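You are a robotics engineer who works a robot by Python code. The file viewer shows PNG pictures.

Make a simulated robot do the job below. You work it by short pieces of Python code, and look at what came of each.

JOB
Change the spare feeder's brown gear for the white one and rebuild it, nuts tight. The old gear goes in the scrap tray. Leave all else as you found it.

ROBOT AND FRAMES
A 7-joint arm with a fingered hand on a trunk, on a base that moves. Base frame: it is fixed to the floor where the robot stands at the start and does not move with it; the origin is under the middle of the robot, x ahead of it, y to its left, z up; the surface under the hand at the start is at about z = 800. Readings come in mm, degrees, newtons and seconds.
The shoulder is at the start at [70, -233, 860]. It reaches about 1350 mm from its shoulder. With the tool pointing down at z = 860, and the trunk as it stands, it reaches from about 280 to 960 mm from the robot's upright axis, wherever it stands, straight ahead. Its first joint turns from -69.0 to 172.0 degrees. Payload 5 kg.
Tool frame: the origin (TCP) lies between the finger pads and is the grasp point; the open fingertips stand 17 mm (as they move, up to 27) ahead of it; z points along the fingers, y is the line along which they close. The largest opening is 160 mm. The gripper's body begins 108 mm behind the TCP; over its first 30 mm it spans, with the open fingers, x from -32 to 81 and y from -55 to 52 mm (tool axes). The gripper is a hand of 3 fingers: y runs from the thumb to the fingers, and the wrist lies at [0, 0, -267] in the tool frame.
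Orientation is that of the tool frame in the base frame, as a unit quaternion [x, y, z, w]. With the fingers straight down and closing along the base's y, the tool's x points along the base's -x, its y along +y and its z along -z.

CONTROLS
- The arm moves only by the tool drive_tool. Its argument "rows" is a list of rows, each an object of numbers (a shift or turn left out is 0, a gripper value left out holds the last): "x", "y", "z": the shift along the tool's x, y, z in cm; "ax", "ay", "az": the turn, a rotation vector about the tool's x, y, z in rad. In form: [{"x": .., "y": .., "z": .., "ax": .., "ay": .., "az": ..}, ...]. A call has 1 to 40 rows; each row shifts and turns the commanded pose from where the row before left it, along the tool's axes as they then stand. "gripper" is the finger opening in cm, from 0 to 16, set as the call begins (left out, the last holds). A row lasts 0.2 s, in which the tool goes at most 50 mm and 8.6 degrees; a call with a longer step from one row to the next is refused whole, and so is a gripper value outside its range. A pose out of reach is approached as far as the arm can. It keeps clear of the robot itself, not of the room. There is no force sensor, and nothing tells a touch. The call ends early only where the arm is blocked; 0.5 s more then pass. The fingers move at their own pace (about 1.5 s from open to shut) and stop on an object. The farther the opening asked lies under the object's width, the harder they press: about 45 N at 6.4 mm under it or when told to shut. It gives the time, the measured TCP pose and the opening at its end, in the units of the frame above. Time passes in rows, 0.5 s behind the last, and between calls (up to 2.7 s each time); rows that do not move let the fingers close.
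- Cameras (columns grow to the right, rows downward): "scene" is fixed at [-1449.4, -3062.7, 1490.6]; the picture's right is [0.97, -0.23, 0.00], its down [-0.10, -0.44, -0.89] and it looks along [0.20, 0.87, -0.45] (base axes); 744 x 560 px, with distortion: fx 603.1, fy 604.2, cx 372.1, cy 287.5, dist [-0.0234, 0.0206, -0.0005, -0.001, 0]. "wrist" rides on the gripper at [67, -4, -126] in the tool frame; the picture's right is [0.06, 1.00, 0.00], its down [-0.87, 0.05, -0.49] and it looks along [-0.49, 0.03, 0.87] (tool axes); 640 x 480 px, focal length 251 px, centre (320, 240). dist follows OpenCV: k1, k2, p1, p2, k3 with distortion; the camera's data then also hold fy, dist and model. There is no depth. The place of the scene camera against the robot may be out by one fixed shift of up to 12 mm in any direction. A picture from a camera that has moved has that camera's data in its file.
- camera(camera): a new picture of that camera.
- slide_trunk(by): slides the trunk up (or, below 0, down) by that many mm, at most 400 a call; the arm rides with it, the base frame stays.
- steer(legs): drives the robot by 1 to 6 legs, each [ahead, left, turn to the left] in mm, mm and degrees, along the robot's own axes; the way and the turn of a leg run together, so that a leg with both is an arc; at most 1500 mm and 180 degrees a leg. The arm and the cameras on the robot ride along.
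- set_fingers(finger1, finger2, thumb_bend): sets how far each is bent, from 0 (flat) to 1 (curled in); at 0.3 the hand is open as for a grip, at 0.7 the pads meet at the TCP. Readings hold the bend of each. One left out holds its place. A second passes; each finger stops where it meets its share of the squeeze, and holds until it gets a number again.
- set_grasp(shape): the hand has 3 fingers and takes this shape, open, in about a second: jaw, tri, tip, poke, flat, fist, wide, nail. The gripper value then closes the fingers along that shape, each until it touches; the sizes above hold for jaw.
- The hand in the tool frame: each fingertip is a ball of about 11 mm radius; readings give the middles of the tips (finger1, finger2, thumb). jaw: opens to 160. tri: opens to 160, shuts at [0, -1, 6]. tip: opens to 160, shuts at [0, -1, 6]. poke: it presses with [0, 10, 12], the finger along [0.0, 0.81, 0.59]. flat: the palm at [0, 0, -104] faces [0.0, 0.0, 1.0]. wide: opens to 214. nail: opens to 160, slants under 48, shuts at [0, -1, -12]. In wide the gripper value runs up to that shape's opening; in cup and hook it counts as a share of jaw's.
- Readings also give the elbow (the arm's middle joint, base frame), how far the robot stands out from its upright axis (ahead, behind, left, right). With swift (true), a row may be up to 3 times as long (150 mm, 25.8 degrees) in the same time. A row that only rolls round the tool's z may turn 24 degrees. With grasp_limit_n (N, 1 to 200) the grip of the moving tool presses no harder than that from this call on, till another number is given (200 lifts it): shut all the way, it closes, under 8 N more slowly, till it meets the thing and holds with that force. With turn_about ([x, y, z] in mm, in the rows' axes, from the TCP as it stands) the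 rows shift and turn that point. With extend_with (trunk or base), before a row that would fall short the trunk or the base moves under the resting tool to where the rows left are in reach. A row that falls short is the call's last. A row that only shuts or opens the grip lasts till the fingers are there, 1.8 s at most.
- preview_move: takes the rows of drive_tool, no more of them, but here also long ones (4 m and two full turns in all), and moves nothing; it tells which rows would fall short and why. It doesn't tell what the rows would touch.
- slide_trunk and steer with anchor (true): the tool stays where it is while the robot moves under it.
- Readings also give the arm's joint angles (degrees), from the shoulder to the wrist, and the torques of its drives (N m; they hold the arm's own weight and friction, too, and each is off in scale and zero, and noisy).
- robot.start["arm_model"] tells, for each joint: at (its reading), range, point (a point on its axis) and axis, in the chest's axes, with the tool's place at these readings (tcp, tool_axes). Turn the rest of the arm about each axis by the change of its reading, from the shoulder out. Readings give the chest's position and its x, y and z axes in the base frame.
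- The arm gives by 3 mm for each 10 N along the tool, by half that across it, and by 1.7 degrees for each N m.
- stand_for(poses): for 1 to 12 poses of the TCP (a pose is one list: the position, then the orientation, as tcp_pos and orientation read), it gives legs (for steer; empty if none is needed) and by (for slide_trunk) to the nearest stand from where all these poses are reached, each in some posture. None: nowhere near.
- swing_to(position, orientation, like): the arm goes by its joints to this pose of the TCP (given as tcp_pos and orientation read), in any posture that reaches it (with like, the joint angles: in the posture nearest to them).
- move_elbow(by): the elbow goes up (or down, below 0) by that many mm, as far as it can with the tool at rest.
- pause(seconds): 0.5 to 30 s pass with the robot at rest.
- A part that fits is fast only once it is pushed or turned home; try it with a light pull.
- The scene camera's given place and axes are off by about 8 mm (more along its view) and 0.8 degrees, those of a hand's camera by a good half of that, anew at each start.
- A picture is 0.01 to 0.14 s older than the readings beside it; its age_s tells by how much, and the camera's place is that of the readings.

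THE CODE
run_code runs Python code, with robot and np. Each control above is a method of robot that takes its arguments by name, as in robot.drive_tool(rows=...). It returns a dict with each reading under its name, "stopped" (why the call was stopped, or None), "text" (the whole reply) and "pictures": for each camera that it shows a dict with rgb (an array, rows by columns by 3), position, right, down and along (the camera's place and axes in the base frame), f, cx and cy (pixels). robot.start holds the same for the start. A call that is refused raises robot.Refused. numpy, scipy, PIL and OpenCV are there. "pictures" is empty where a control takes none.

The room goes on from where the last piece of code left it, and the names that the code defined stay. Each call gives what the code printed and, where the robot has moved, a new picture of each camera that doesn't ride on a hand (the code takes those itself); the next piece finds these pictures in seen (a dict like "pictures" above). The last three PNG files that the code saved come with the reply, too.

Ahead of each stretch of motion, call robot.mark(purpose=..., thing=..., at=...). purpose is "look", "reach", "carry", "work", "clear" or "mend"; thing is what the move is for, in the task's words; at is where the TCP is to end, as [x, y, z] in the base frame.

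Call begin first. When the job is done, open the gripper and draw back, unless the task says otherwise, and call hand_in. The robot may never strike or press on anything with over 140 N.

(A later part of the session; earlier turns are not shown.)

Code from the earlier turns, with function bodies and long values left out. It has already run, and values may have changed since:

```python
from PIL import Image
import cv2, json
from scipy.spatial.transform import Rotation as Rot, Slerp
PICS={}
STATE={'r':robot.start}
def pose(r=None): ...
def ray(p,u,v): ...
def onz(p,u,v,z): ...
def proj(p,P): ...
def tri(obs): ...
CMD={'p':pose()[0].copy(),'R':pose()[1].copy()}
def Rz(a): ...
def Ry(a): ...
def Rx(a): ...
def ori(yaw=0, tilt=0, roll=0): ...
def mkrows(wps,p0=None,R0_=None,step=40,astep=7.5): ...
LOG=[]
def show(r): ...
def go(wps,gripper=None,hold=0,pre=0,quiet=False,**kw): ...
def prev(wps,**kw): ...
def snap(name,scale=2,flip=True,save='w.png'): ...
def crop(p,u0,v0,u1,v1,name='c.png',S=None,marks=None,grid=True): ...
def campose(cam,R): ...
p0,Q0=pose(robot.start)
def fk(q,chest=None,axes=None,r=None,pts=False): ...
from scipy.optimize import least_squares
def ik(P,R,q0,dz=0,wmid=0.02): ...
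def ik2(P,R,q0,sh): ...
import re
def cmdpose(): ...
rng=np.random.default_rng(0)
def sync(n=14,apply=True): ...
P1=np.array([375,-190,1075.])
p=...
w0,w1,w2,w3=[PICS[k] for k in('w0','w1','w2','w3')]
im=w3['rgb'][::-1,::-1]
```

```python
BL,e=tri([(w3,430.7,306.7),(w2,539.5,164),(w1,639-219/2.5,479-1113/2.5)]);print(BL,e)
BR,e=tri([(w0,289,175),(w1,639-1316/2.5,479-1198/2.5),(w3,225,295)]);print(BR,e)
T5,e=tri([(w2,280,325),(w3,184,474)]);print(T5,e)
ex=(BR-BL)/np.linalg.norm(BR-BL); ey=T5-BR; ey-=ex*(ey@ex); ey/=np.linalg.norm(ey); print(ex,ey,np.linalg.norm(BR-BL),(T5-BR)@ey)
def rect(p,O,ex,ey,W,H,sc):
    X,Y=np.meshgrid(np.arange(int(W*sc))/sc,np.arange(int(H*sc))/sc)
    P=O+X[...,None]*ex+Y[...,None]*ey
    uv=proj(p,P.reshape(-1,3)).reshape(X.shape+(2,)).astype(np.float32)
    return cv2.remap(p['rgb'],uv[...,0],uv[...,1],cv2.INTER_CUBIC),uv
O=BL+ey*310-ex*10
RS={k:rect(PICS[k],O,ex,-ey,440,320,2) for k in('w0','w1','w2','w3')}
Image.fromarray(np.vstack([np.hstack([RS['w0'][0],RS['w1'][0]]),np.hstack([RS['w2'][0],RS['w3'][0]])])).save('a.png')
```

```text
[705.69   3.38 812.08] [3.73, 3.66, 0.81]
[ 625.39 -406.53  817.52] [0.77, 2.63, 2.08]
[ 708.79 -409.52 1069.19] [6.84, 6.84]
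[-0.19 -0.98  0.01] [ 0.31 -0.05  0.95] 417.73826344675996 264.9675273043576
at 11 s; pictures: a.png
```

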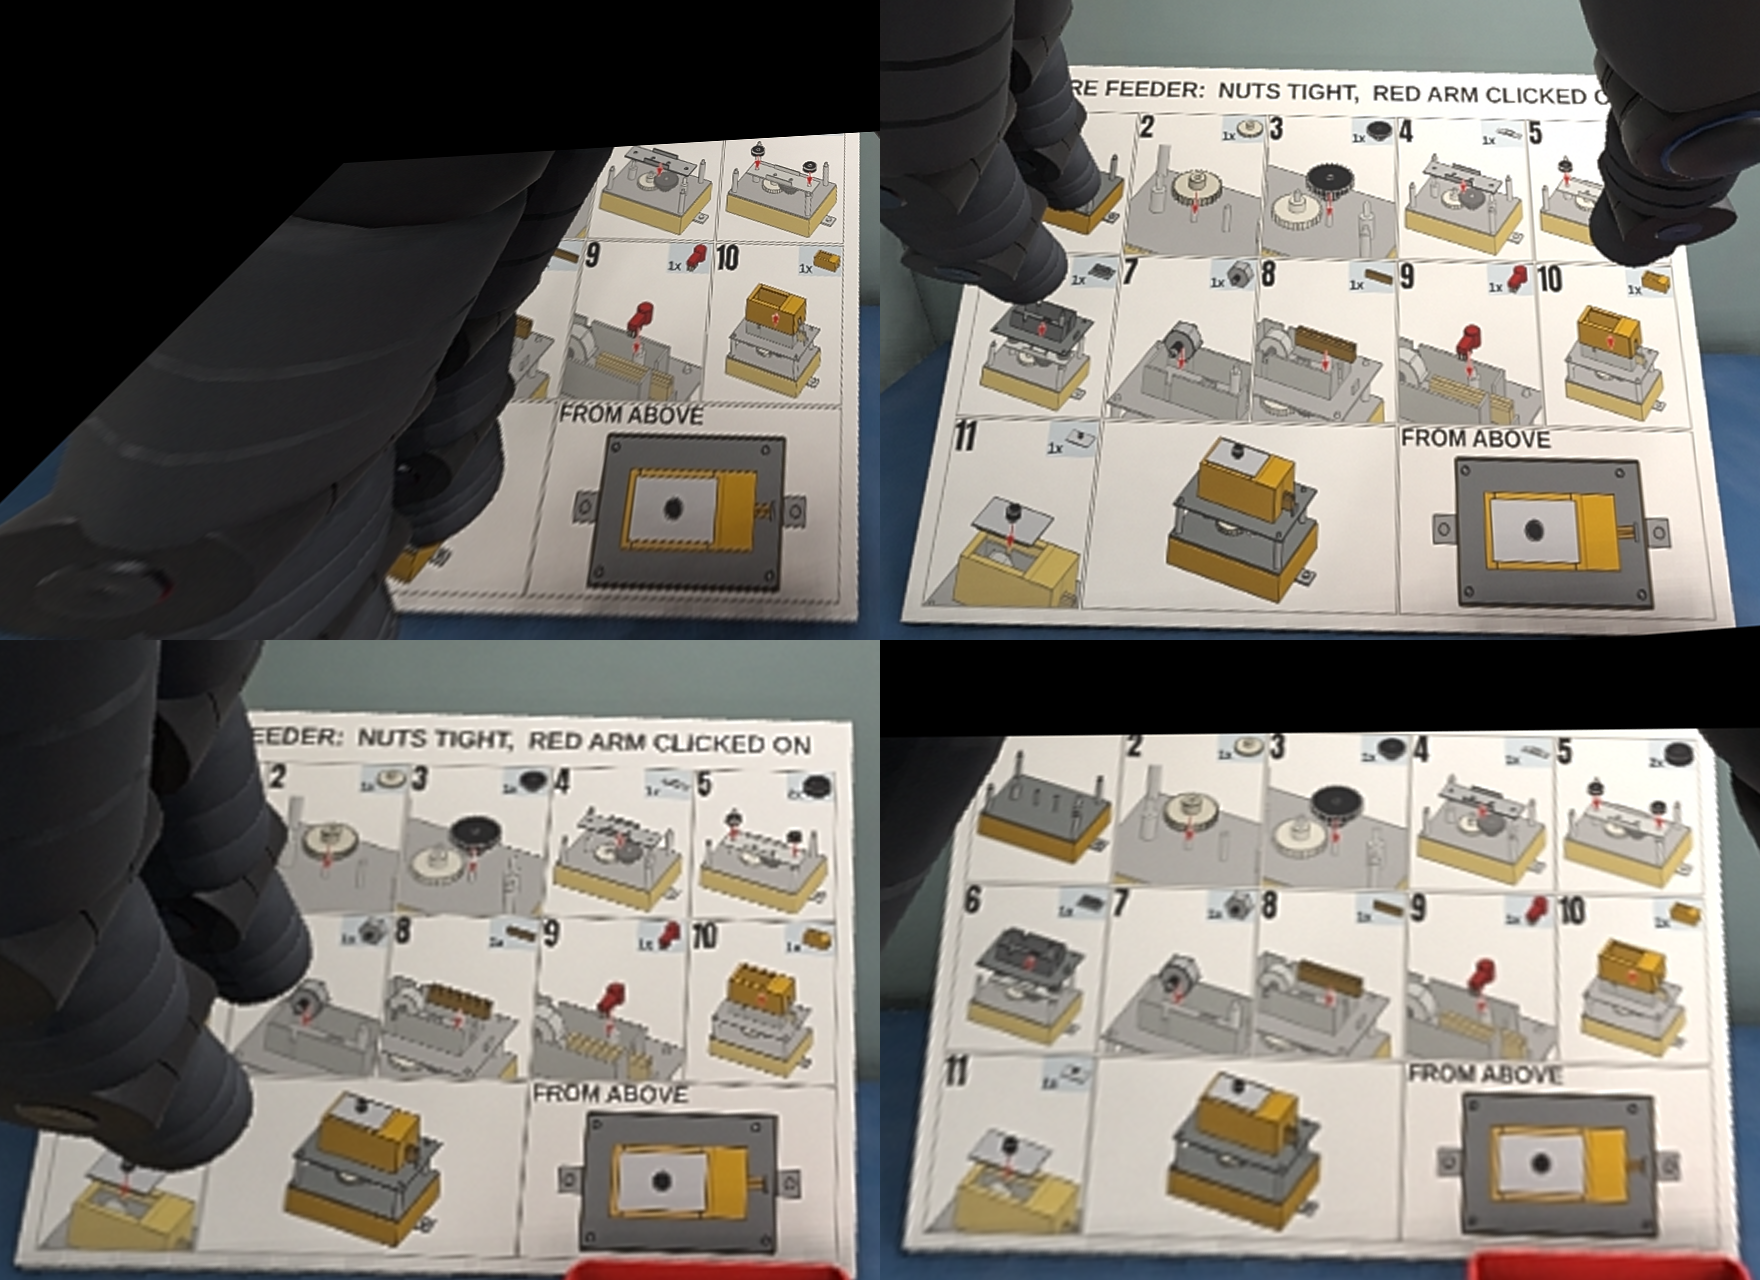

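```python
sift=cv2.SIFT_create(contrastThreshold=0.02)
G={k:cv2.cvtColor(RS[k][0],cv2.COLOR_RGB2GRAY) for k in RS}
kd={k:sift.detectAndCompute(G[k],None) for k in G}
bf=cv2.BFMatcher()
def lookup(uv,pts):
    pts=np.array(pts,np.float64)
    from scipy.ndimage import map_coordinates as mc
    return np.c_[mc(uv[...,0].astype(float),pts.T[::-1],order=1),mc(uv[...,1].astype(float),pts.T[::-1],order=1)]
Hs={'w1':np.eye(3)}
for k in('w0','w2','w3'):
    m=[a for a,b in bf.knnMatch(kd['w1'][1],kd[k][1],k=2) if a.distance<.8*b.distance]
    A=np.float32([kd['w1'][0][a.queryIdx].pt for a in m]);B=np.float32([kd[k][0][a.trainIdx].pt for a in m])
    H,inl=cv2.findHomography(A,B,cv2.RANSAC,3); Hs[k]=H; print(k,len(m),inl.sum())
# finger mask (jaw open) from dark pixels common to all views
gm=np.max([cv2.cvtColor(PICS[k]['rgb'],cv2.COLOR_RGB2GRAY) for k in RS],0)
W={k:cv2.warpPerspective(G[k],Hs[k],G[k].shape[::-1],flags=cv2.INTER_CUBIC|cv2.WARP_INVERSE_MAP) for k in G}
mask=np.zeros_like(G['w1']);cv2.fillPoly(mask,[np.array([[215,85],[700,95],[700,280],[790,285],[820,610],[45,605],[100,320],[215,320]])],255)
pts=cv2.goodFeaturesToTrack(cv2.GaussianBlur(W['w1'],(0,0),2),150,0.03,25,mask=mask,blockSize=15)[:,0]
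TR=[]
for x,y in pts.astype(int):
    h=20; T=cv2.GaussianBlur(W['w1'],(0,0),1.5)[y-h:y+h+1,x-h:x+h+1]
    tr={'w1':lookup(RS['w1'][1],[[x,y]])[0]}
    for k in('w0','w2','w3'):
        S=cv2.GaussianBlur(W[k],(0,0),1.)[y-h-6:y+h+7,x-h-6:x+h+7]
        if S.shape!=(53,53): continue
        c=cv2.matchTemplate(S,T,cv2.TM_CCOEFF_NORMED);_,mx,_,(i,j)=cv2.minMaxLoc(c)
        if mx>.92 and 0<i<12 and 0<j<12:
            di=.5*(c[j,i-1]-c[j,i+1])/(c[j,i-1]-2*mx+c[j,i+1]);dj=.5*(c[j-1,i]-c[j+1,i])/(c[j-1,i]-2*mx+c[j+1,i])
            q=cv2.perspectiveTransform(np.array([[[x+i-6+di,y+j-6+dj]]],float),Hs[k])[0]
            tr[k]=lookup(RS[k][1],q)[0]
    if len(tr)>1: TR.append(tr)
print(len(TR),{k:sum(k in t for t in TR) for k in G})
TRsheet=TR
TRman=[{'w3':(252.2,231.5),'w2':(360.8,65.3)},{'w3':(262,234.3),'w2':(414.7,83.3)},{'w3':(376.5,244),'w2':(620.3,98.8)},{'w3':(408.5,278.3),'w2':(540.3,130.2),'w0':(613.5,190.6)}]
def camR(p):
    U,_,Vt=np.linalg.svd(np.array([p['right'],p['down'],p['along']]).T); return U@Vt
def adj(p,he,d=None,df=0):
    Rc=camR(p); q=dict(p); pos=p['position']+Rc@he[:3]; R=Rc@Rot.from_rotvec(np.radians(he[3:6])).as_matrix()
    if d is not None: pos=pos+d[:3]; R=Rot.from_rotvec(np.radians(d[3:])).as_matrix()@R
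    q['position']=pos;q['right'],q['down'],q['along']=R.T; q['f']=p['f']+df; q['cx']=319.5;q['cy']=239.5
    return q
def BA(TR,sp=1.,sa=.1,spx=.3,fitf=False):
    ks=sorted({k for t in TR for k in t})
    def cams(x): return {k:adj(PICS[k],x[:6],x[7+6*i:13+6*i],x[6]) for i,k in enumerate(ks)}
    obs={k:([i for i,t in enumerate(TR) if k in t],np.array([t[k] for t in TR if k in t],float)) for k in ks}
    def solve(C):
        A=np.zeros((len(TR),3,3));b=np.zeros((len(TR),3))
        for k in ks:
            idx,uv=obs[k];c=C[k]
            d=((uv[:,:1]-c['cx'])*c['right']+(uv[:,1:]-c['cy'])*c['down'])/c['f']+c['along'];d/=np.linalg.norm(d,axis=1)[:,None]
            M=np.eye(3)-d[:,:,None]*d[:,None,:];A[idx]+=M;b[idx]+=M@c['position']
        return np.linalg.solve(A,b[...,None])[...,0]
    def f(x):
        C=cams(x);X=solve(C)
        res=[((proj(C[k],X[obs[k][0]])-obs[k][1])/spx).ravel() for k in ks]
        return np.concatenate(res+[x[:3]/3,x[3:6]/.4,[x[6]/(3 if fitf else .01)],(x[7:].reshape(-1,6)/np.r_[[sp]*3,[sa]*3]).ravel()])
    s_=least_squares(f,np.zeros(7+6*len(ks)),loss='soft_l1',f_scale=2)
    x=s_.x;C=cams(x);cov=np.linalg.inv(s_.jac.T@s_.jac)
    print('he',x[:7],'sd',np.sqrt(np.diag(cov))[:7],'rms px',(s_.fun[:-len(x)]*spx).std().round(2),'cost',round(s_.cost,1))
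    for i,k in enumerate(ks): print('  ',k,x[7+6*i:13+6*i])
    return x,C,solve(C)
x,C,X=BA(TRsheet+TRman); print(X[-4:])
x,C,X=BA(TRsheet+TRman,sp=.05,sa=.01); print(X[-4:])
x,C,X=BA(TRsheet+TRman,fitf=True); print(X[-4:])
```

```text
w0 568 236
w2 655 263
w3 650 330
141 {'w0': 55, 'w1': 141, 'w2': 111, 'w3': 123}
he [ 0.58  0.12  8.6   0.18 -0.16 -0.14  0.  ] sd [2.9  1.52 1.61 0.22 0.14 0.17 0.01] rms px 0.06 cost 20.6
   w0 [-0.44 -0.46 -0.49 -0.07 -0.04  0.03]
   w1 [-0.07  0.45  0.48  0.03  0.05  0.03]
   w2 [ 0.61 -0.43  0.29 -0.02 -0.04 -0.03]
   w3 [-0.09  0.44 -0.28  0.06  0.02 -0.02]
[[ 457.2  -289.23  894.97]
 [ 434.47 -258.99  952.52]
 [ 459.95 -136.24  952.73]
 [ 621.3   -51.49  819.57]]
he [ 5.43  1.46  9.64  0.19 -0.2  -0.06  0.  ] sd [2.07 0.5  0.32 0.04 0.06 0.04 0.01] rms px 0.09 cost 107.4
   w0 [-0.01 -0.26 -0.01 -0.02  0.   -0.01]
   w1 [-0.33  0.14 -0.    0.02  0.02  0.01]
   w2 [ 0.27 -0.07  0.03 -0.02 -0.04 -0.05]
   w3 [ 0.01  0.09 -0.01  0.1  -0.    0.02]
[[ 458.76 -284.32  896.12]
 [ 436.11 -254.22  953.53]
 [ 461.53 -132.1   954.01]
 [ 623.27  -47.21  820.63]]
he [ 0.54  0.14  8.55  0.17 -0.15 -0.14  0.12] sd [2.9  1.52 1.62 0.22 0.14 0.17 0.39] rms px 0.06 cost 20.5
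   w0 [-0.41 -0.46 -0.48 -0.07 -0.04  0.04]
   w1 [-0.08  0.44  0.46  0.03  0.05  0.03]
   w2 [ 0.62 -0.42  0.32 -0.02 -0.03 -0.03]
   w3 [-0.11  0.43 -0.29  0.06  0.02 -0.02]
[[ 457.27 -289.26  894.97]
 [ 434.51 -259.02  952.54]
 [ 459.95 -136.32  952.82]
 [ 621.36  -51.58  819.63]]
at 11 s; pictures: none, as the robot has not moved
```

```python
# nominal camera in the tool frame
ks=['w1','w2','w3']
RCT=Rot.from_matrix([PICS[k]['R'].T@camR(PICS[k]) for k in ks]+[Q0.T@camR(w0)]).mean().as_matrix()
PCT=np.array([66.9,-3.6,-126.4])
print(RCT.T)
def toolcam(he):
    return adj(dict(position=PCT,right=RCT[:,0],down=RCT[:,1],along=RCT[:,2],f=251.2),np.array(he,float))
def ballsil(c,P,r=11,n=40):
    d=np.array(P)-c['position'];L=np.linalg.norm(d);d/=L
    a=np.cross(d,[1,0,0]);a/=np.linalg.norm(a);b=np.cross(d,a);t=np.linspace(0,2*np.pi,n,endpoint=False)[:,None]
    s_=r/L
    return proj(c,c['position']+100*(np.sqrt(1-s_*s_)*d+s_*(np.cos(t)*a+np.sin(t)*b)))
tips=np.array(STATE['r']['fingertips'])
c=toolcam([0.6,0.1,8.6,.18,-.16,-.14])
mk=np.vstack([ballsil(c,t) for t in tips])
crop('w1',110,180,200,260,'a.png',marks=mk); crop('w1',440,180,540,290,'b.png',marks=mk)
```

```text
[[ 0.06  1.   -0.  ]
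 [-0.87  0.05 -0.49]
 [-0.49  0.03  0.87]]
at 11 s; pictures: a.png, b.png
```

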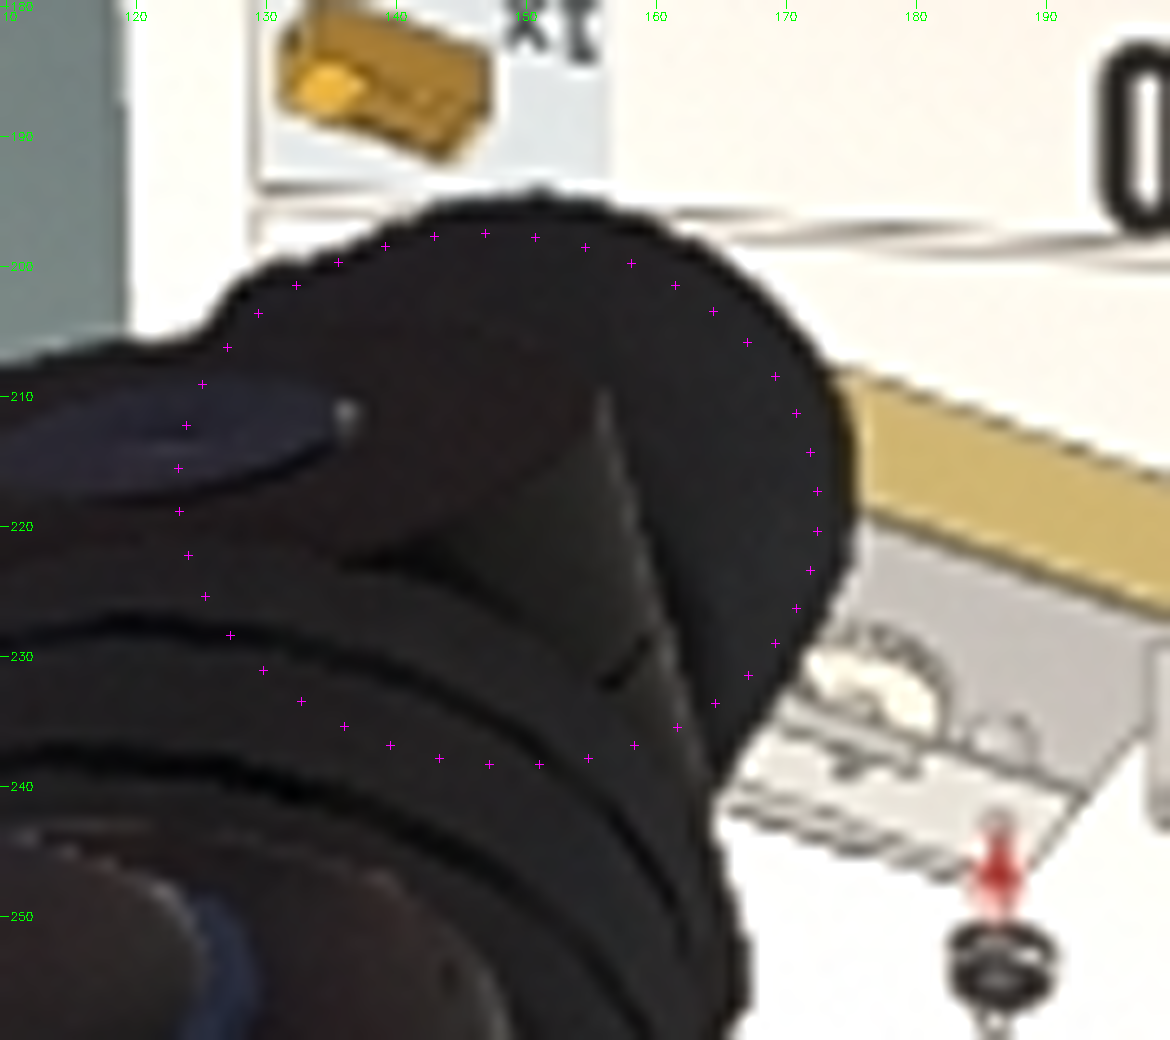

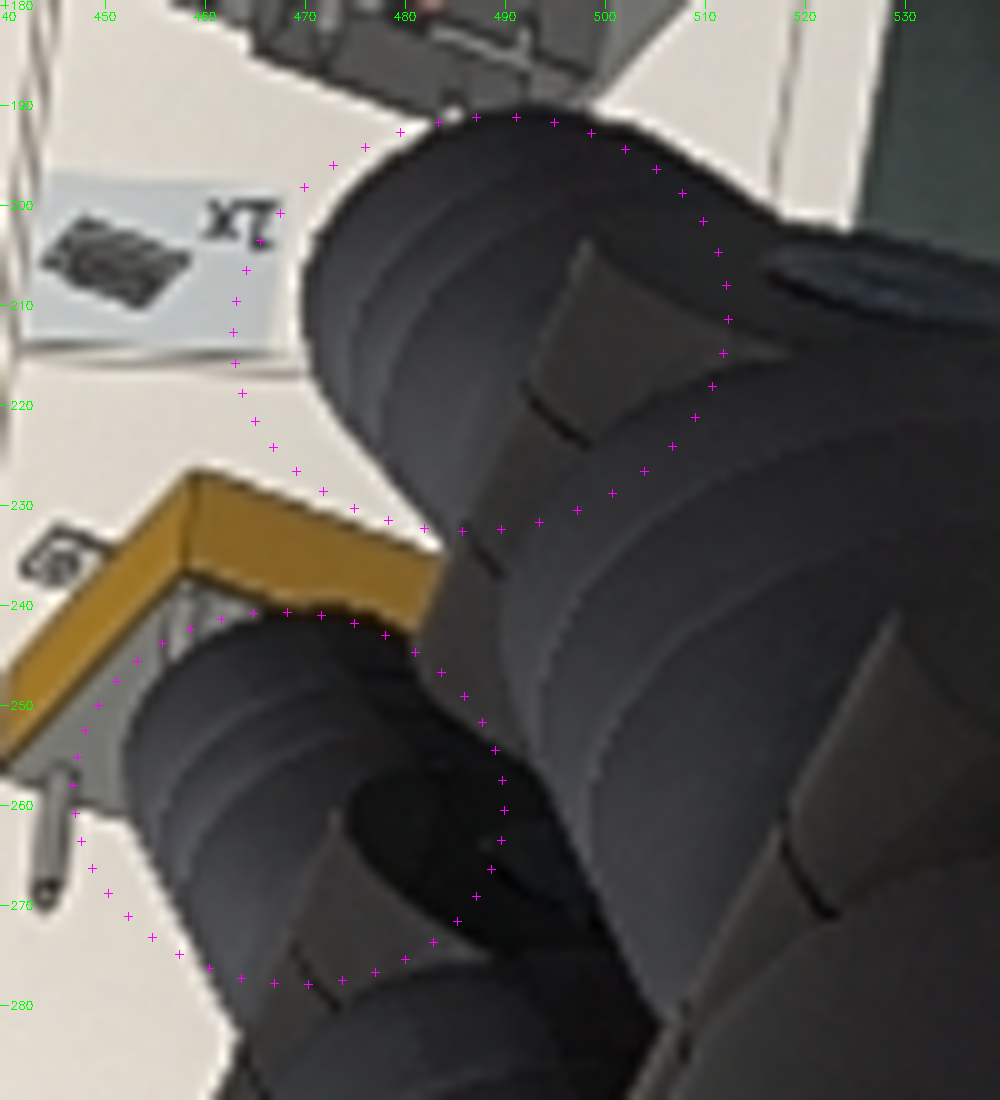

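```python
x,C,X=BA(TRsheet+TRman,sp=.5,sa=.07); print(X[-4:])
HE=x[:6].copy(); c3=C['w3']
dk=np.array([onz(c3,*uv,895) for uv in [(247.6,136.4),(404.5,150.8),(382.8,241.5),(252.2,231.5)]]);print(dk)
print([np.linalg.norm(dk[i]-dk[i-1]).round(1) for i in range(4)],dk.mean(0))
print([np.degrees(np.arctan2(*(dk[i]-dk[i-1])[1::-1])).round(1) for i in range(4)])
cv_=np.array([onz(c3,*uv,952.6) for uv in [(261.2,176.5),(389.5,187.7),(376.5,244),(262,234.3)]]);print(cv_)
print([np.linalg.norm(cv_[i]-cv_[i-1]).round(1) for i in range(4)],cv_.mean(0))
print([np.degrees(np.arctan2(*(cv_[i]-cv_[i-1])[1::-1])).round(1) for i in range(4)])
print('cover foot',onz(c3,272,163.8,895),onz(c3,377,173,895))
for z in (970,975,980): print('knob',onz(c3,339.3,221.3,z),onz(c3,330.5,221,z)-onz(c3,348.3,222,z))
for z in (835,840,845): print('base',onz(c3,257,129.5,z),onz(c3,393.5,141.5,z),onz(C['w2'],357.5,27,z))
print('pins',onz(c3,255.3,144.7,895),onz(c3,396,158.5,895),onz(C['w2'],387,55,895),onz(c3,379.5,235.5,895))
print('bench',[onz(c3,*uv,800) for uv in [(23,4),(639,72),(95,213),(560,217)]])
```

```text
he [ 1.01  0.32  9.55  0.21 -0.16 -0.14  0.  ] sd [2.78 0.99 0.91 0.14 0.1  0.12 0.01] rms px 0.06 cost 23.3
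   w0 [-0.2  -0.46 -0.2  -0.07 -0.02  0.01]
   w1 [-0.28  0.48  0.18  0.03  0.05  0.03]
   w2 [ 0.44 -0.27  0.1  -0.03 -0.04 -0.04]
   w3 [ 0.07  0.26 -0.08  0.07  0.01 -0.01]
[[ 457.8  -288.83  894.76]
 [ 435.1  -258.63  952.29]
 [ 460.56 -136.06  952.49]
 [ 622.    -51.19  819.11]]
[[ 342.11 -265.52  895.  ]
 [ 376.64  -93.29  895.  ]
 [ 492.36 -116.44  895.  ]
 [ 457.86 -288.82  895.  ]]
[np.float64(118.1), np.float64(175.7), np.float64(118.0), np.float64(175.8)] [ 417.24 -191.02  895.  ]
[np.float64(168.6), np.float64(78.7), np.float64(-11.3), np.float64(-101.3)]
[[ 373.44 -245.37  952.6 ]
 [ 398.11 -123.35  952.6 ]
 [ 460.55 -136.09  952.6 ]
 [ 434.82 -258.48  952.6 ]]
[np.float64(62.8), np.float64(124.5), np.float64(63.7), np.float64(125.1)] [ 416.73 -190.82  952.6 ]
[np.float64(167.9), np.float64(78.6), np.float64(-11.5), np.float64(-101.9)]
cover foot [ 374.15 -244.82  895.  ] [ 398.32 -124.14  895.  ]
knob [ 420.48 -175.24  970.  ] [ -2.97 -17.08   0.  ]
knob [ 418.13 -175.4   975.  ] [ -2.91 -16.69   0.  ]
knob [ 415.77 -175.56  980.  ] [ -2.84 -16.31   0.  ]
base [ 340.51 -268.03  835.  ] [375.23 -90.44 835.  ] [ 462.23 -290.35  835.  ]
base [ 340.17 -266.83  840.  ] [374.4  -91.73 840.  ] [ 459.67 -290.39  840.  ]
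base [ 339.82 -265.63  845.  ] [373.57 -93.02 845.  ] [ 457.11 -290.43  845.  ]
pins [ 351.52 -259.12  895.  ] [ 384.08 -102.52  895.  ] [ 452.46 -269.47  895.  ] [ 482.58 -120.91  895.  ]
bench [array([ 179.3 , -518.29,  800.  ]), array([330.83, 232.56, 800.  ]), array([ 439.53, -578.3 ,  800.  ]), array([533.88, 202.52, 800.  ])]
at 11 s; pictures: none, as the robot has not moved
```

```python
FO=np.array([417.2,-191.0,0]); FY=-11.3
def F(u,v,z): return FO+Rz(FY)@np.array([u,v,z],float)
def toF(P): return (np.array(P,float)-FO)@Rz(FY)
def cam(k): return adj(PICS[k],HE)
RG=ori(FY+90)
prev([(F(0,0,1005),RG),(F(0,0,940),RG),(F(0,0,1020),RG),(F(0,250,1020),RG),(F(0,250,845),RG)])
robot.mark(purpose='reach',thing="the feeder's yellow cover with its lid",at=F(0,0,940).tolist())
go([(F(0,0,1005),RG)],gripper=100,astep=8)
p=snap('w4')
print(STATE['r']['fingertips'], CMD['R'].T@(p['position']-CMD['p'])-PCT)
```

```text
28 every row is in reach
fingertips at the last pose, as now bent (base frame): [[375.0, 57.0, 839.0], [381.0, 86.0, 839.0], [557.0, 36.0, 840.0]]
Traceback (most recent call last):
  File "code20", line 9, in <module>
    go([(F(0,0,1005),RG)],gripper=100,astep=8)
    ~~^^^^^^^^^^^^^^^^^^^^^^^^^^^^^^^^^^^^^^^^
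  File "code5", line 37, in go
    r=robot.drive_tool(rows=rows,**kw)
Refused: a row must be an object with the names that the interface gives
at 11 s; pictures: scene
```

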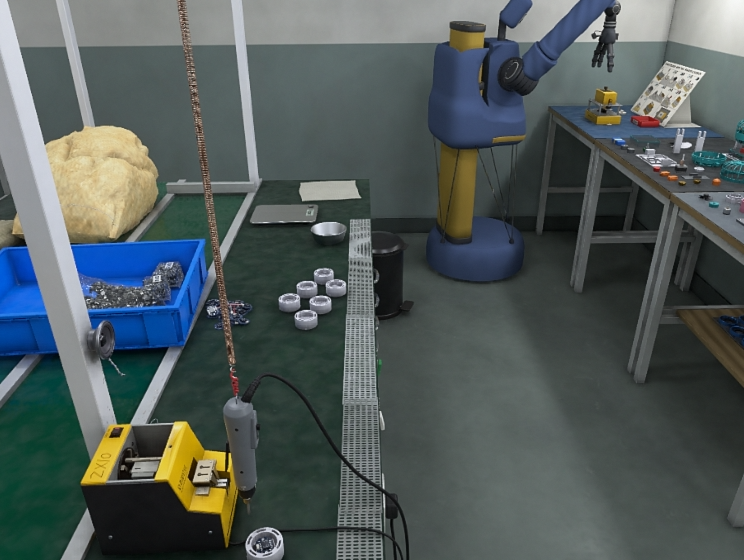

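```python
def go(wps,gripper=None,hold=0,pre=0,quiet=False,**kw):
    rows,p,R=mkrows(wps,**{k:kw.pop(k) for k in ('step','astep') if k in kw})
    rows=[dict(x=0.) for _ in range(pre)]+rows+[dict(x=0.) for _ in range(hold)]
    if not rows: rows=[dict(x=0.)]
    if gripper is not None: kw['gripper']=gripper/10
    assert len(rows)<=40,len(rows)
    r=robot.drive_tool(rows=rows,**kw)
    STATE['r']=r; CMD['p'],CMD['R']=p,R; LOG.append({k:v for k,v in r.items() if k!='pictures'})
    if not quiet: show(r)
    if r['stopped']: print(r['text']); raise RuntimeError('stopped')
    return r
def act(p):
    # hand pose from the camera's place in a picture
    R=camR(p)@RCT.T; return p['position']-R@PCT,R
def snap(name,save='w.png',scale=2):
    r=robot.camera(camera='wrist'); p=r['pictures']['wrist']; PICS[name]=p
    p['tcp'],p['R']=pose(); p['tips']=np.array(STATE['r'].get('fingertips')); p['cp'],p['cR']=CMD['p'].copy(),CMD['R'].copy(); p['w']=STATE['r']['width']
    a,R=act(p)
    print(name,'F cmd',toF(CMD['p']),'F cam',toF(a),'F read',toF(p['tcp']),'aerr',np.degrees(Rot.from_matrix(R@CMD['R'].T).as_rotvec()),'tips',p['tips'].tolist())
    if save: Image.fromarray(p['rgb']).resize((640*scale,480*scale),Image.LANCZOS).save(save)
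    return p
go([(F(0,0,1005),RG)],gripper=100,astep=8)
p=snap('w4')
```

```text
t 13.4 tcp [ 416.8 -190.9 1004.9] err [-0.4  0.1 -0.1] aerr [-0.   -0.    0.27] w 99.4 stop None
   q [145.2, 25.5, -123.3, 117.7, -62.0, 40.2, 8.2] tq [33.53, -6.18, 19.46, -12.38, -0.12, -0.07, -0.14]
w4 F cmd [   0.   -0. 1005.] F cam [   0.05    3.04 1004.6 ] F read [  -0.41    0.02 1004.9 ] aerr [-0.08  0.06  0.26] tips [[15.0, 59.8, 5.6], [-15.0, 59.6, 6.0], [-0.3, -62.0, 5.3]]
at 13 s; pictures: scene, w.png
```

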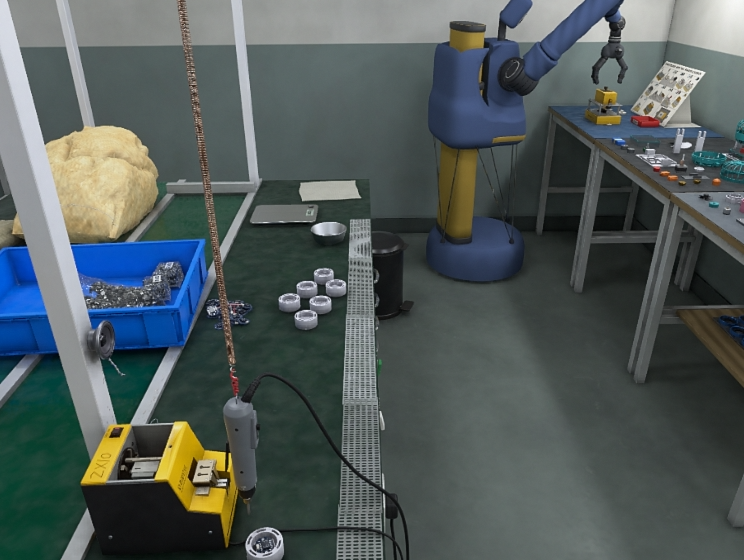

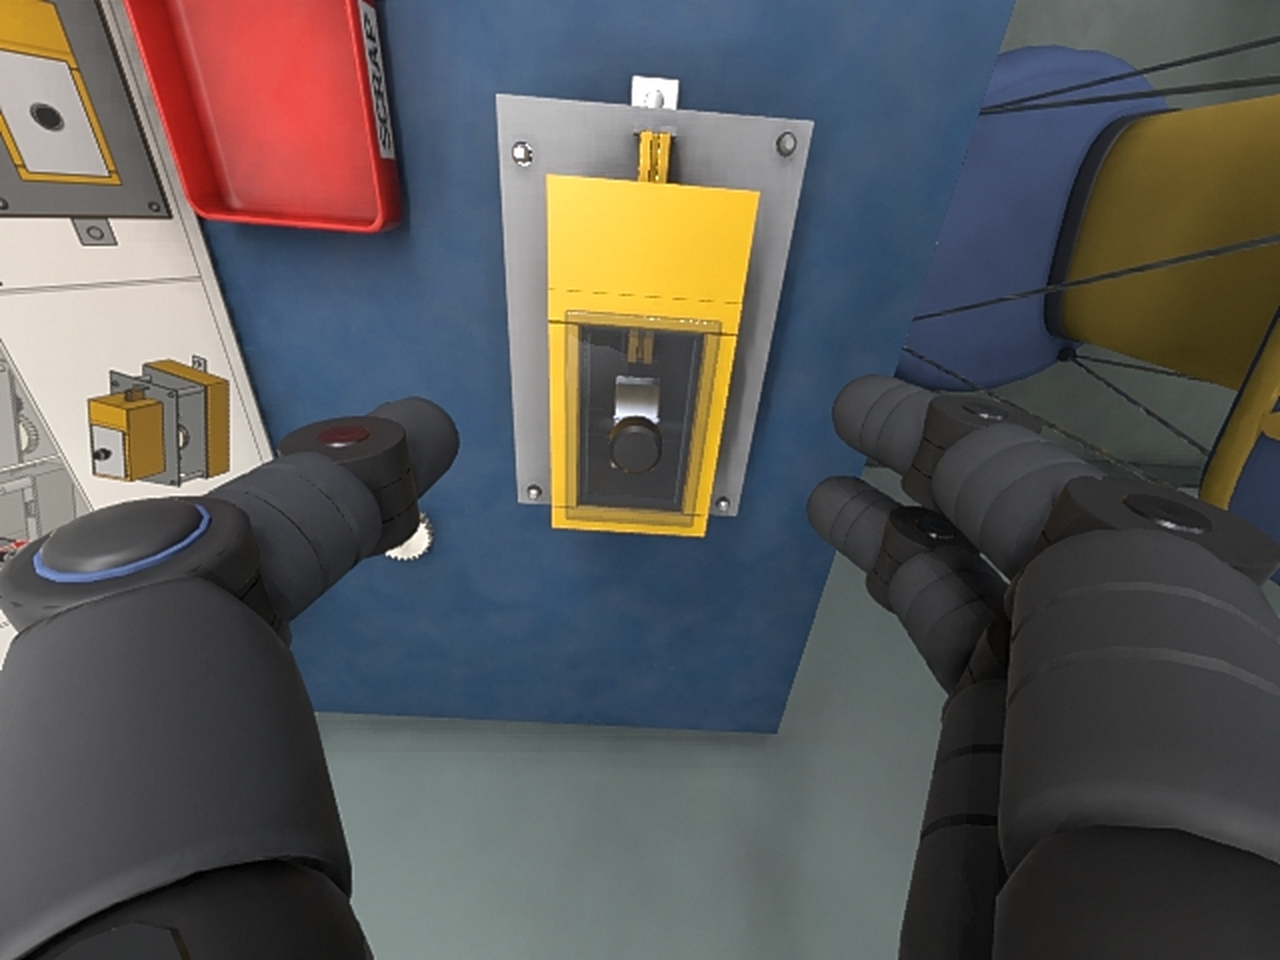

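```python
from scipy.ndimage import map_coordinates as mc, gaussian_filter
def edgepts(p,pts,nrm,rad=2.5,thr=4,pol=None):
    im=p['rgb'].astype(float); ts=np.arange(-rad-1,rad+1.01,.25); out=[];ok=[]
    tan=np.c_[-nrm[:,1],nrm[:,0]]
    for q,n,t_ in zip(pts,nrm,tan):
        prof=0
        for o in(-.7,0,.7):
            S=q+o*t_+ts[:,None]*n
            prof=prof+np.stack([mc(im[...,c],S.T[::-1],order=1) for c in range(3)],1)/3
        d=prof[4:]-prof[:-4]; tt=ts[2:-2]
        g=np.linalg.norm(d,axis=1) if pol is None else np.maximum(0,d@np.array(pol,float))
        i=np.argmax(g[2:-2])+2
        lo=i;hi=i
        while lo>0 and g[lo-1]>.5*g[i]: lo-=1
        while hi<len(g)-1 and g[hi+1]>.5*g[i]: hi+=1
        wv=g[lo:hi+1]-.5*g[i]+1e-9
        out.append(q+n*(tt[lo:hi+1]@wv/wv.sum())); ok.append(g[i]>thr)
    return np.array(out),np.array(ok)
def fitline(p,a,b,f0=.05,f1=.95,rad=2,pol=None):
    a=np.array(a,float);b=np.array(b,float);L=np.linalg.norm(b-a);d=(b-a)/L;n=np.array([-d[1],d[0]])
    t=np.linspace(f0,f1,max(6,int(L*(f1-f0))))[:,None]
    E,ok=edgepts(p,a+t*(b-a),np.tile(n,(len(t),1)),rad,pol=pol);E=E[ok]
    for it in range(3):
        m=E.mean(0);nn=np.linalg.svd(E-m)[2][1];r_=(E-m)@nn;E=E[np.abs(r_)<max(.15,2*r_.std())]
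    return np.r_[nn,-m@nn]
def corner(p,c,a,b,L=14,**kw):
    c=np.array(c,float);ls=[]
    for e in(a,b):
        e=np.array(e,float);l=np.linalg.norm(e-c);ls.append(fitline(p,c,e,2/l,min(.95,L/l),**kw))
    x=np.cross(*ls);return x[:2]/x[2]
w4=PICS['w4']
def quad(p,Q,Ls):
    return [corner(p,Q[i],Q[i-1],Q[(i+1)%4],L=Ls[i]) for i in range(4)]
# order: near-right, near-left, far-left, far-right
d4=quad(w4,[(406.5,60),(369,258),(259,251.5),(248.3,47)],[40,14,14,40]);c4=quad(w4,[(379,95.5),(352,268),(276,263.5),(273,87)],[35,30,30,35])
d3=quad(w3,[(247.6,136.4),(404.5,150.8),(382.8,241.5),(252.2,231.5)],[12,12,6,8]);c3_=quad(w3,[(261.2,176.5),(389.5,187.7),(376.5,244),(262,234.3)],[25,25,8,25])
d2=corner(w2,(360.8,65.3),(372,0),(410,69),L=30); c2a=corner(w2,(414.7,83.3),(447,0),(620,98.8),L=40); c2b=corner(w2,(620.3,98.8),(414.7,83.3),(639,83),L=20)
print(np.array(d4),np.array(c4),np.array(d3),np.array(c3_),d2,c2a,c2b)
TRf=[{'w3':d3[i],'w4':d4[i]} for i in range(4)]+[{'w3':c3_[i],'w4':c4[i]} for i in range(4)]
TRf[3]['w2']=d2;TRf[7]['w2']=c2a;TRf[6]['w2']=c2b
x,C,X=BA(TRsheet+TRman[3:]+TRf*3,sp=.5,sa=.07); print(toF(X[-8:]))
crop('w4',230,25,420,280,'a.png',marks=d4+c4)
```

```text
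[[406.7   60.03]
 [367.84 257.75]
 [258.79 251.37]
 [247.32  46.21]] [[379.48  95.32]
 [351.77 267.87]
 [275.49 263.29]
 [272.73  86.52]] [[247.2  136.04]
 [404.77 150.96]
 [382.94 241.54]
 [252.13 231.45]] [[260.46 176.73]
 [389.4  187.88]
 [375.25 243.63]
 [262.31 234.66]] [360.62  65.51] [414.87  83.7 ] [620.26  98.89]
he [ 0.64  0.41  9.68  0.23 -0.18 -0.21 -0.  ] sd [0.52 0.68 0.74 0.09 0.08 0.1  0.01] rms px 0.07 cost 34.8
   w0 [-0.23 -0.61 -0.2  -0.06 -0.01 -0.01]
   w1 [-0.23  0.44 -0.07  0.04  0.05  0.03]
   w2 [ 0.55 -0.21  0.02 -0.02 -0.04 -0.06]
   w3 [ 0.07  0.17 -0.19  0.06 -0.   -0.04]
   w4 [-0.09  0.15  0.48 -0.01  0.    0.1 ]
[[-59.21 -88.78 895.16]
 [-58.83  87.22 895.05]
 [ 58.45  86.84 895.98]
 [ 58.51 -88.67 895.73]
 [-31.7  -63.27 952.19]
 [-31.69  61.83 952.01]
 [ 31.    60.06 953.74]
 [ 31.16 -63.17 952.38]]
at 13 s; pictures: a.png
```

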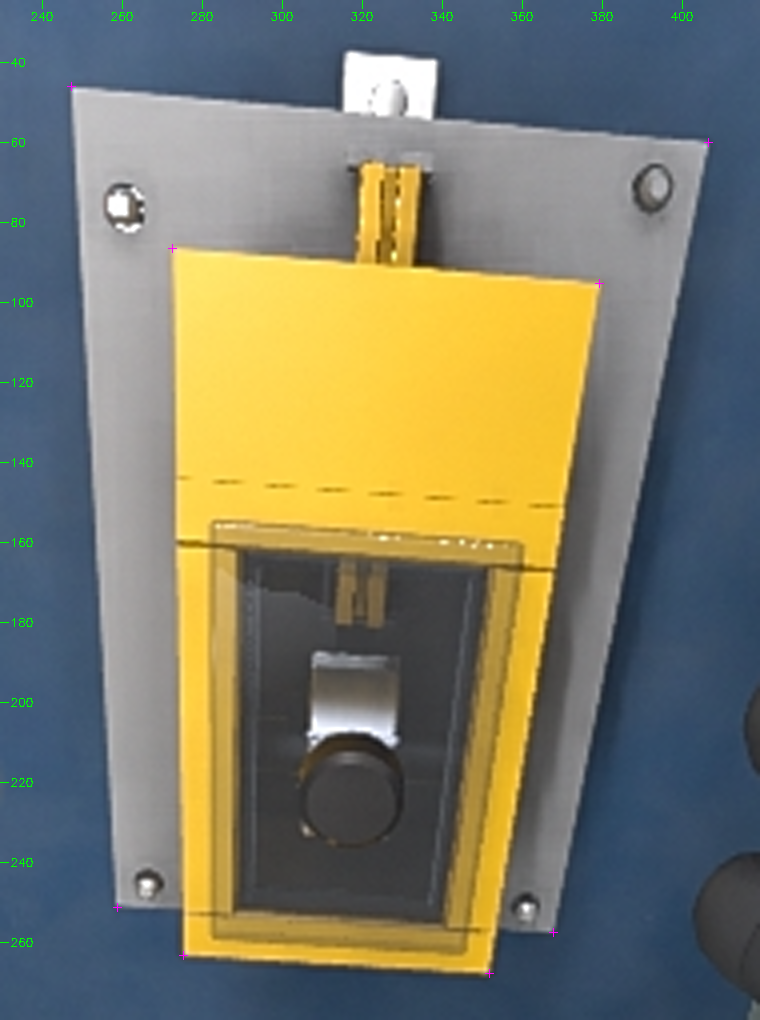

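```python
HE=x[:6].copy()
go([(F(-0.3,-2,938),RG)],gripper=85,step=25)
p=snap('w5',save='a.png')
go([],gripper=0,grasp_limit_n=25)
p=snap('w6')
```

```text
t 14.5 tcp [ 416.9 -193.8  937.7] err [ 0.39 -0.9  -0.3 ] aerr [0.   0.   0.02] w 81.0 stop None
   q [140.4, 25.8, -124.4, 120.7, -59.5, 33.4, 11.1] tq [33.95, -6.4, 20.06, -10.29, -0.1, -0.19, -0.1]
w5 F cmd [ -0.3  -2.  938. ] F cam [  0.75  -1.31 937.75] F read [  0.25  -2.8  937.7 ] aerr [ 0.11 -0.1   0.1 ] tips [[14.8, 50.4, 6.2], [-14.8, 51.2, 6.2], [-0.4, -53.0, 5.2]]
t 16.5 tcp [ 417.  -193.5  937.4] err [ 0.49 -0.6  -0.6 ] aerr [ 0.07 -0.09  0.02] w 57.4 stop None
   q [140.3, 25.8, -124.4, 120.7, -59.5, 33.3, 11.1] tq [35.37, -6.7, 21.08, -11.25, -0.13, 0.05, -0.16]
w6 F cmd [ -0.3  -2.  938. ] F cam [  0.81  -1.02 937.39] F read [  0.29  -2.49 937.4 ] aerr [ 0.14 -0.16  0.13] tips [[15.0, 39.8, 6.2], [-15.8, 39.4, 5.3], [0.0, -39.9, 4.3]]
at 17 s; pictures: scene, a.png, w.png
```

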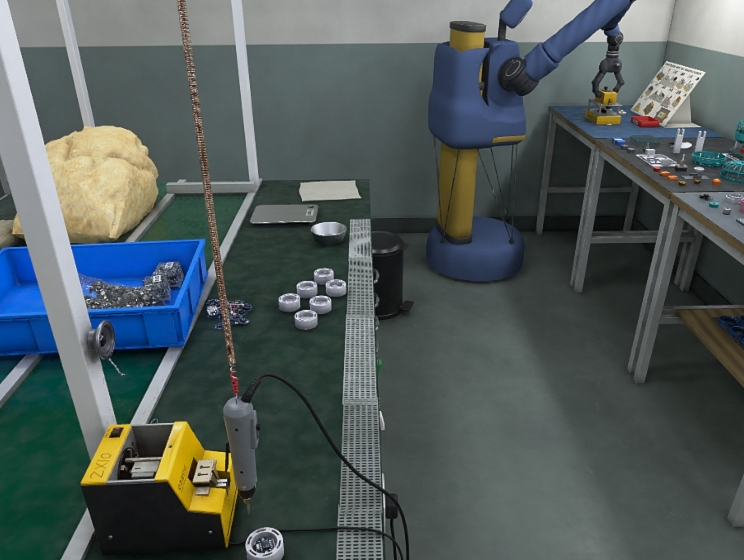

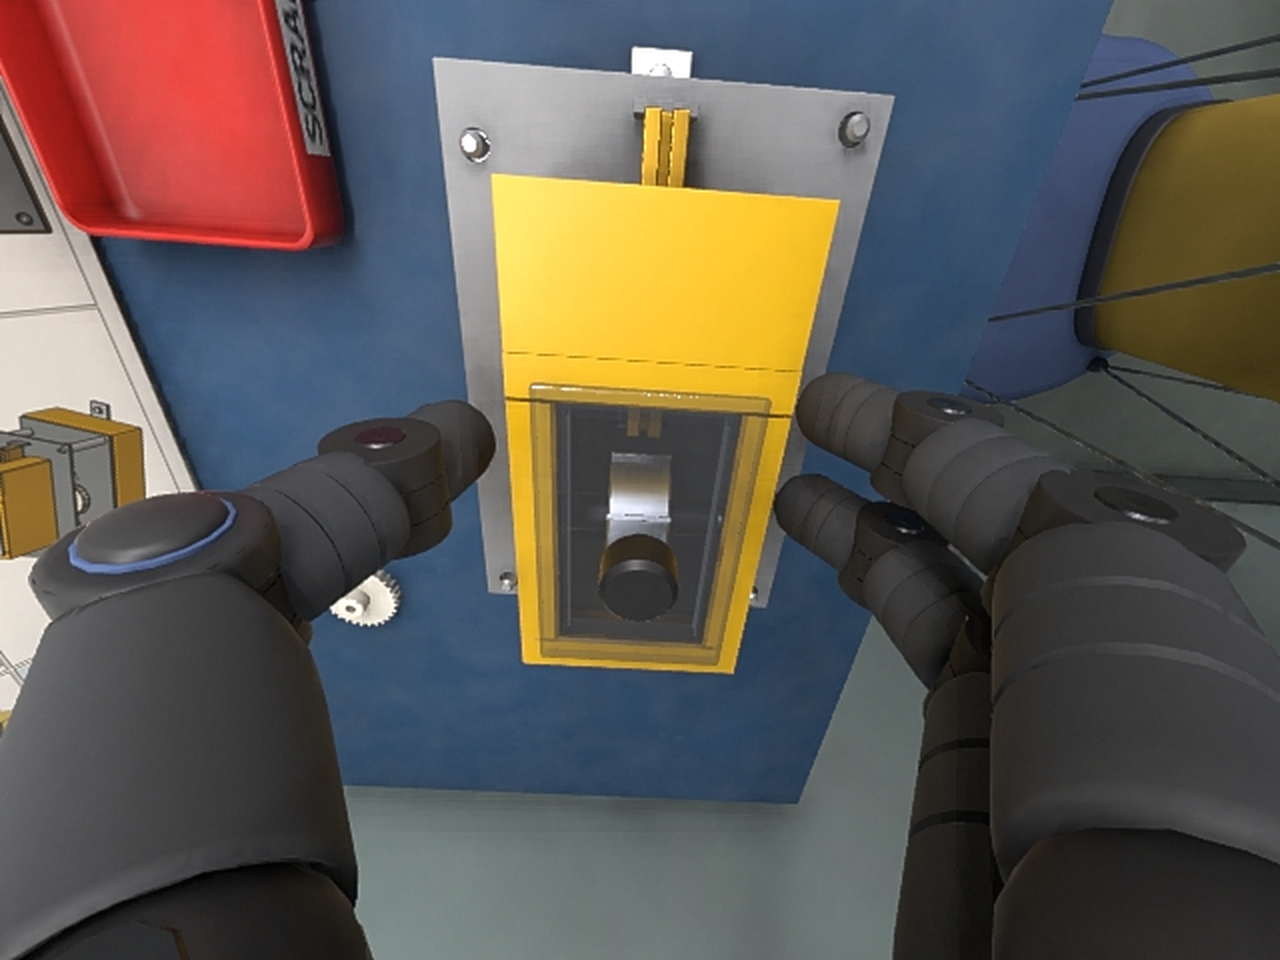

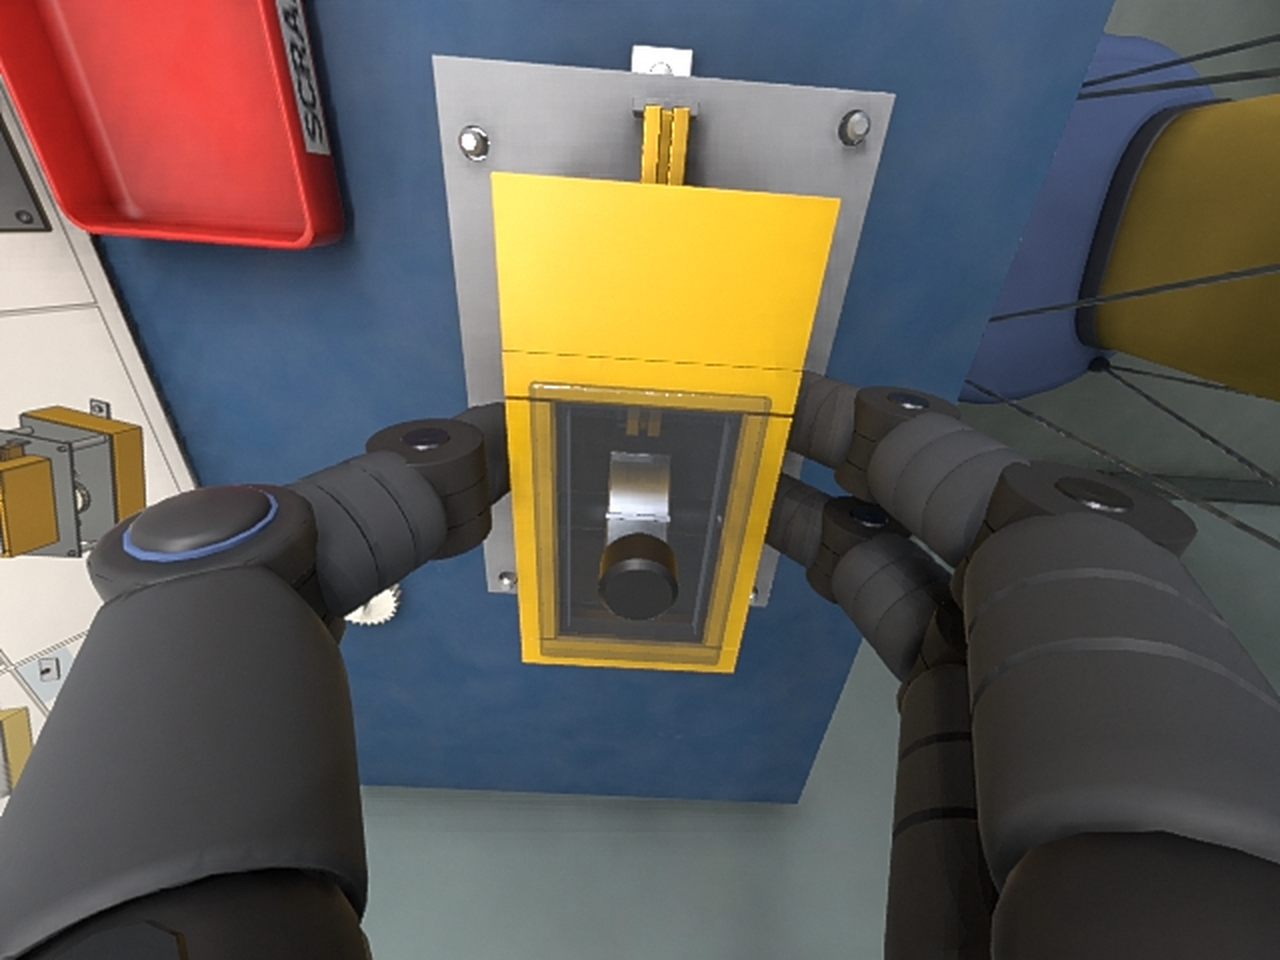

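```python
robot.mark(purpose='carry',thing="the feeder's yellow cover with its lid",at=F(70,285,842).tolist())
go([(F(-0.3,-2,948),RG,5),(F(-0.3,-2,1012),RG,16)])
p=snap('w7')
```

```text
t 18.3 tcp [ 418.8 -193.7 1015. ] err [ 2.29 -0.8   3.  ] aerr [ 0.07 -0.09  0.02] w 57.4 stop None
   q [146.0, 25.6, -123.4, 117.3, -62.4, 41.0, 7.7] tq [33.7, -6.7, 19.97, -12.96, -0.24, 0.11, -0.17]
w7 F cmd [  -0.3   -2.  1012. ] F cam [   1.03   -1.39 1015.58] F read [   2.1    -2.33 1015.  ] aerr [ 0.14 -0.12  0.09] tips [[15.0, 39.8, 6.2], [-15.8, 39.4, 5.3], [0.0, -39.9, 4.3]]
at 18 s; pictures: scene, w.png
```

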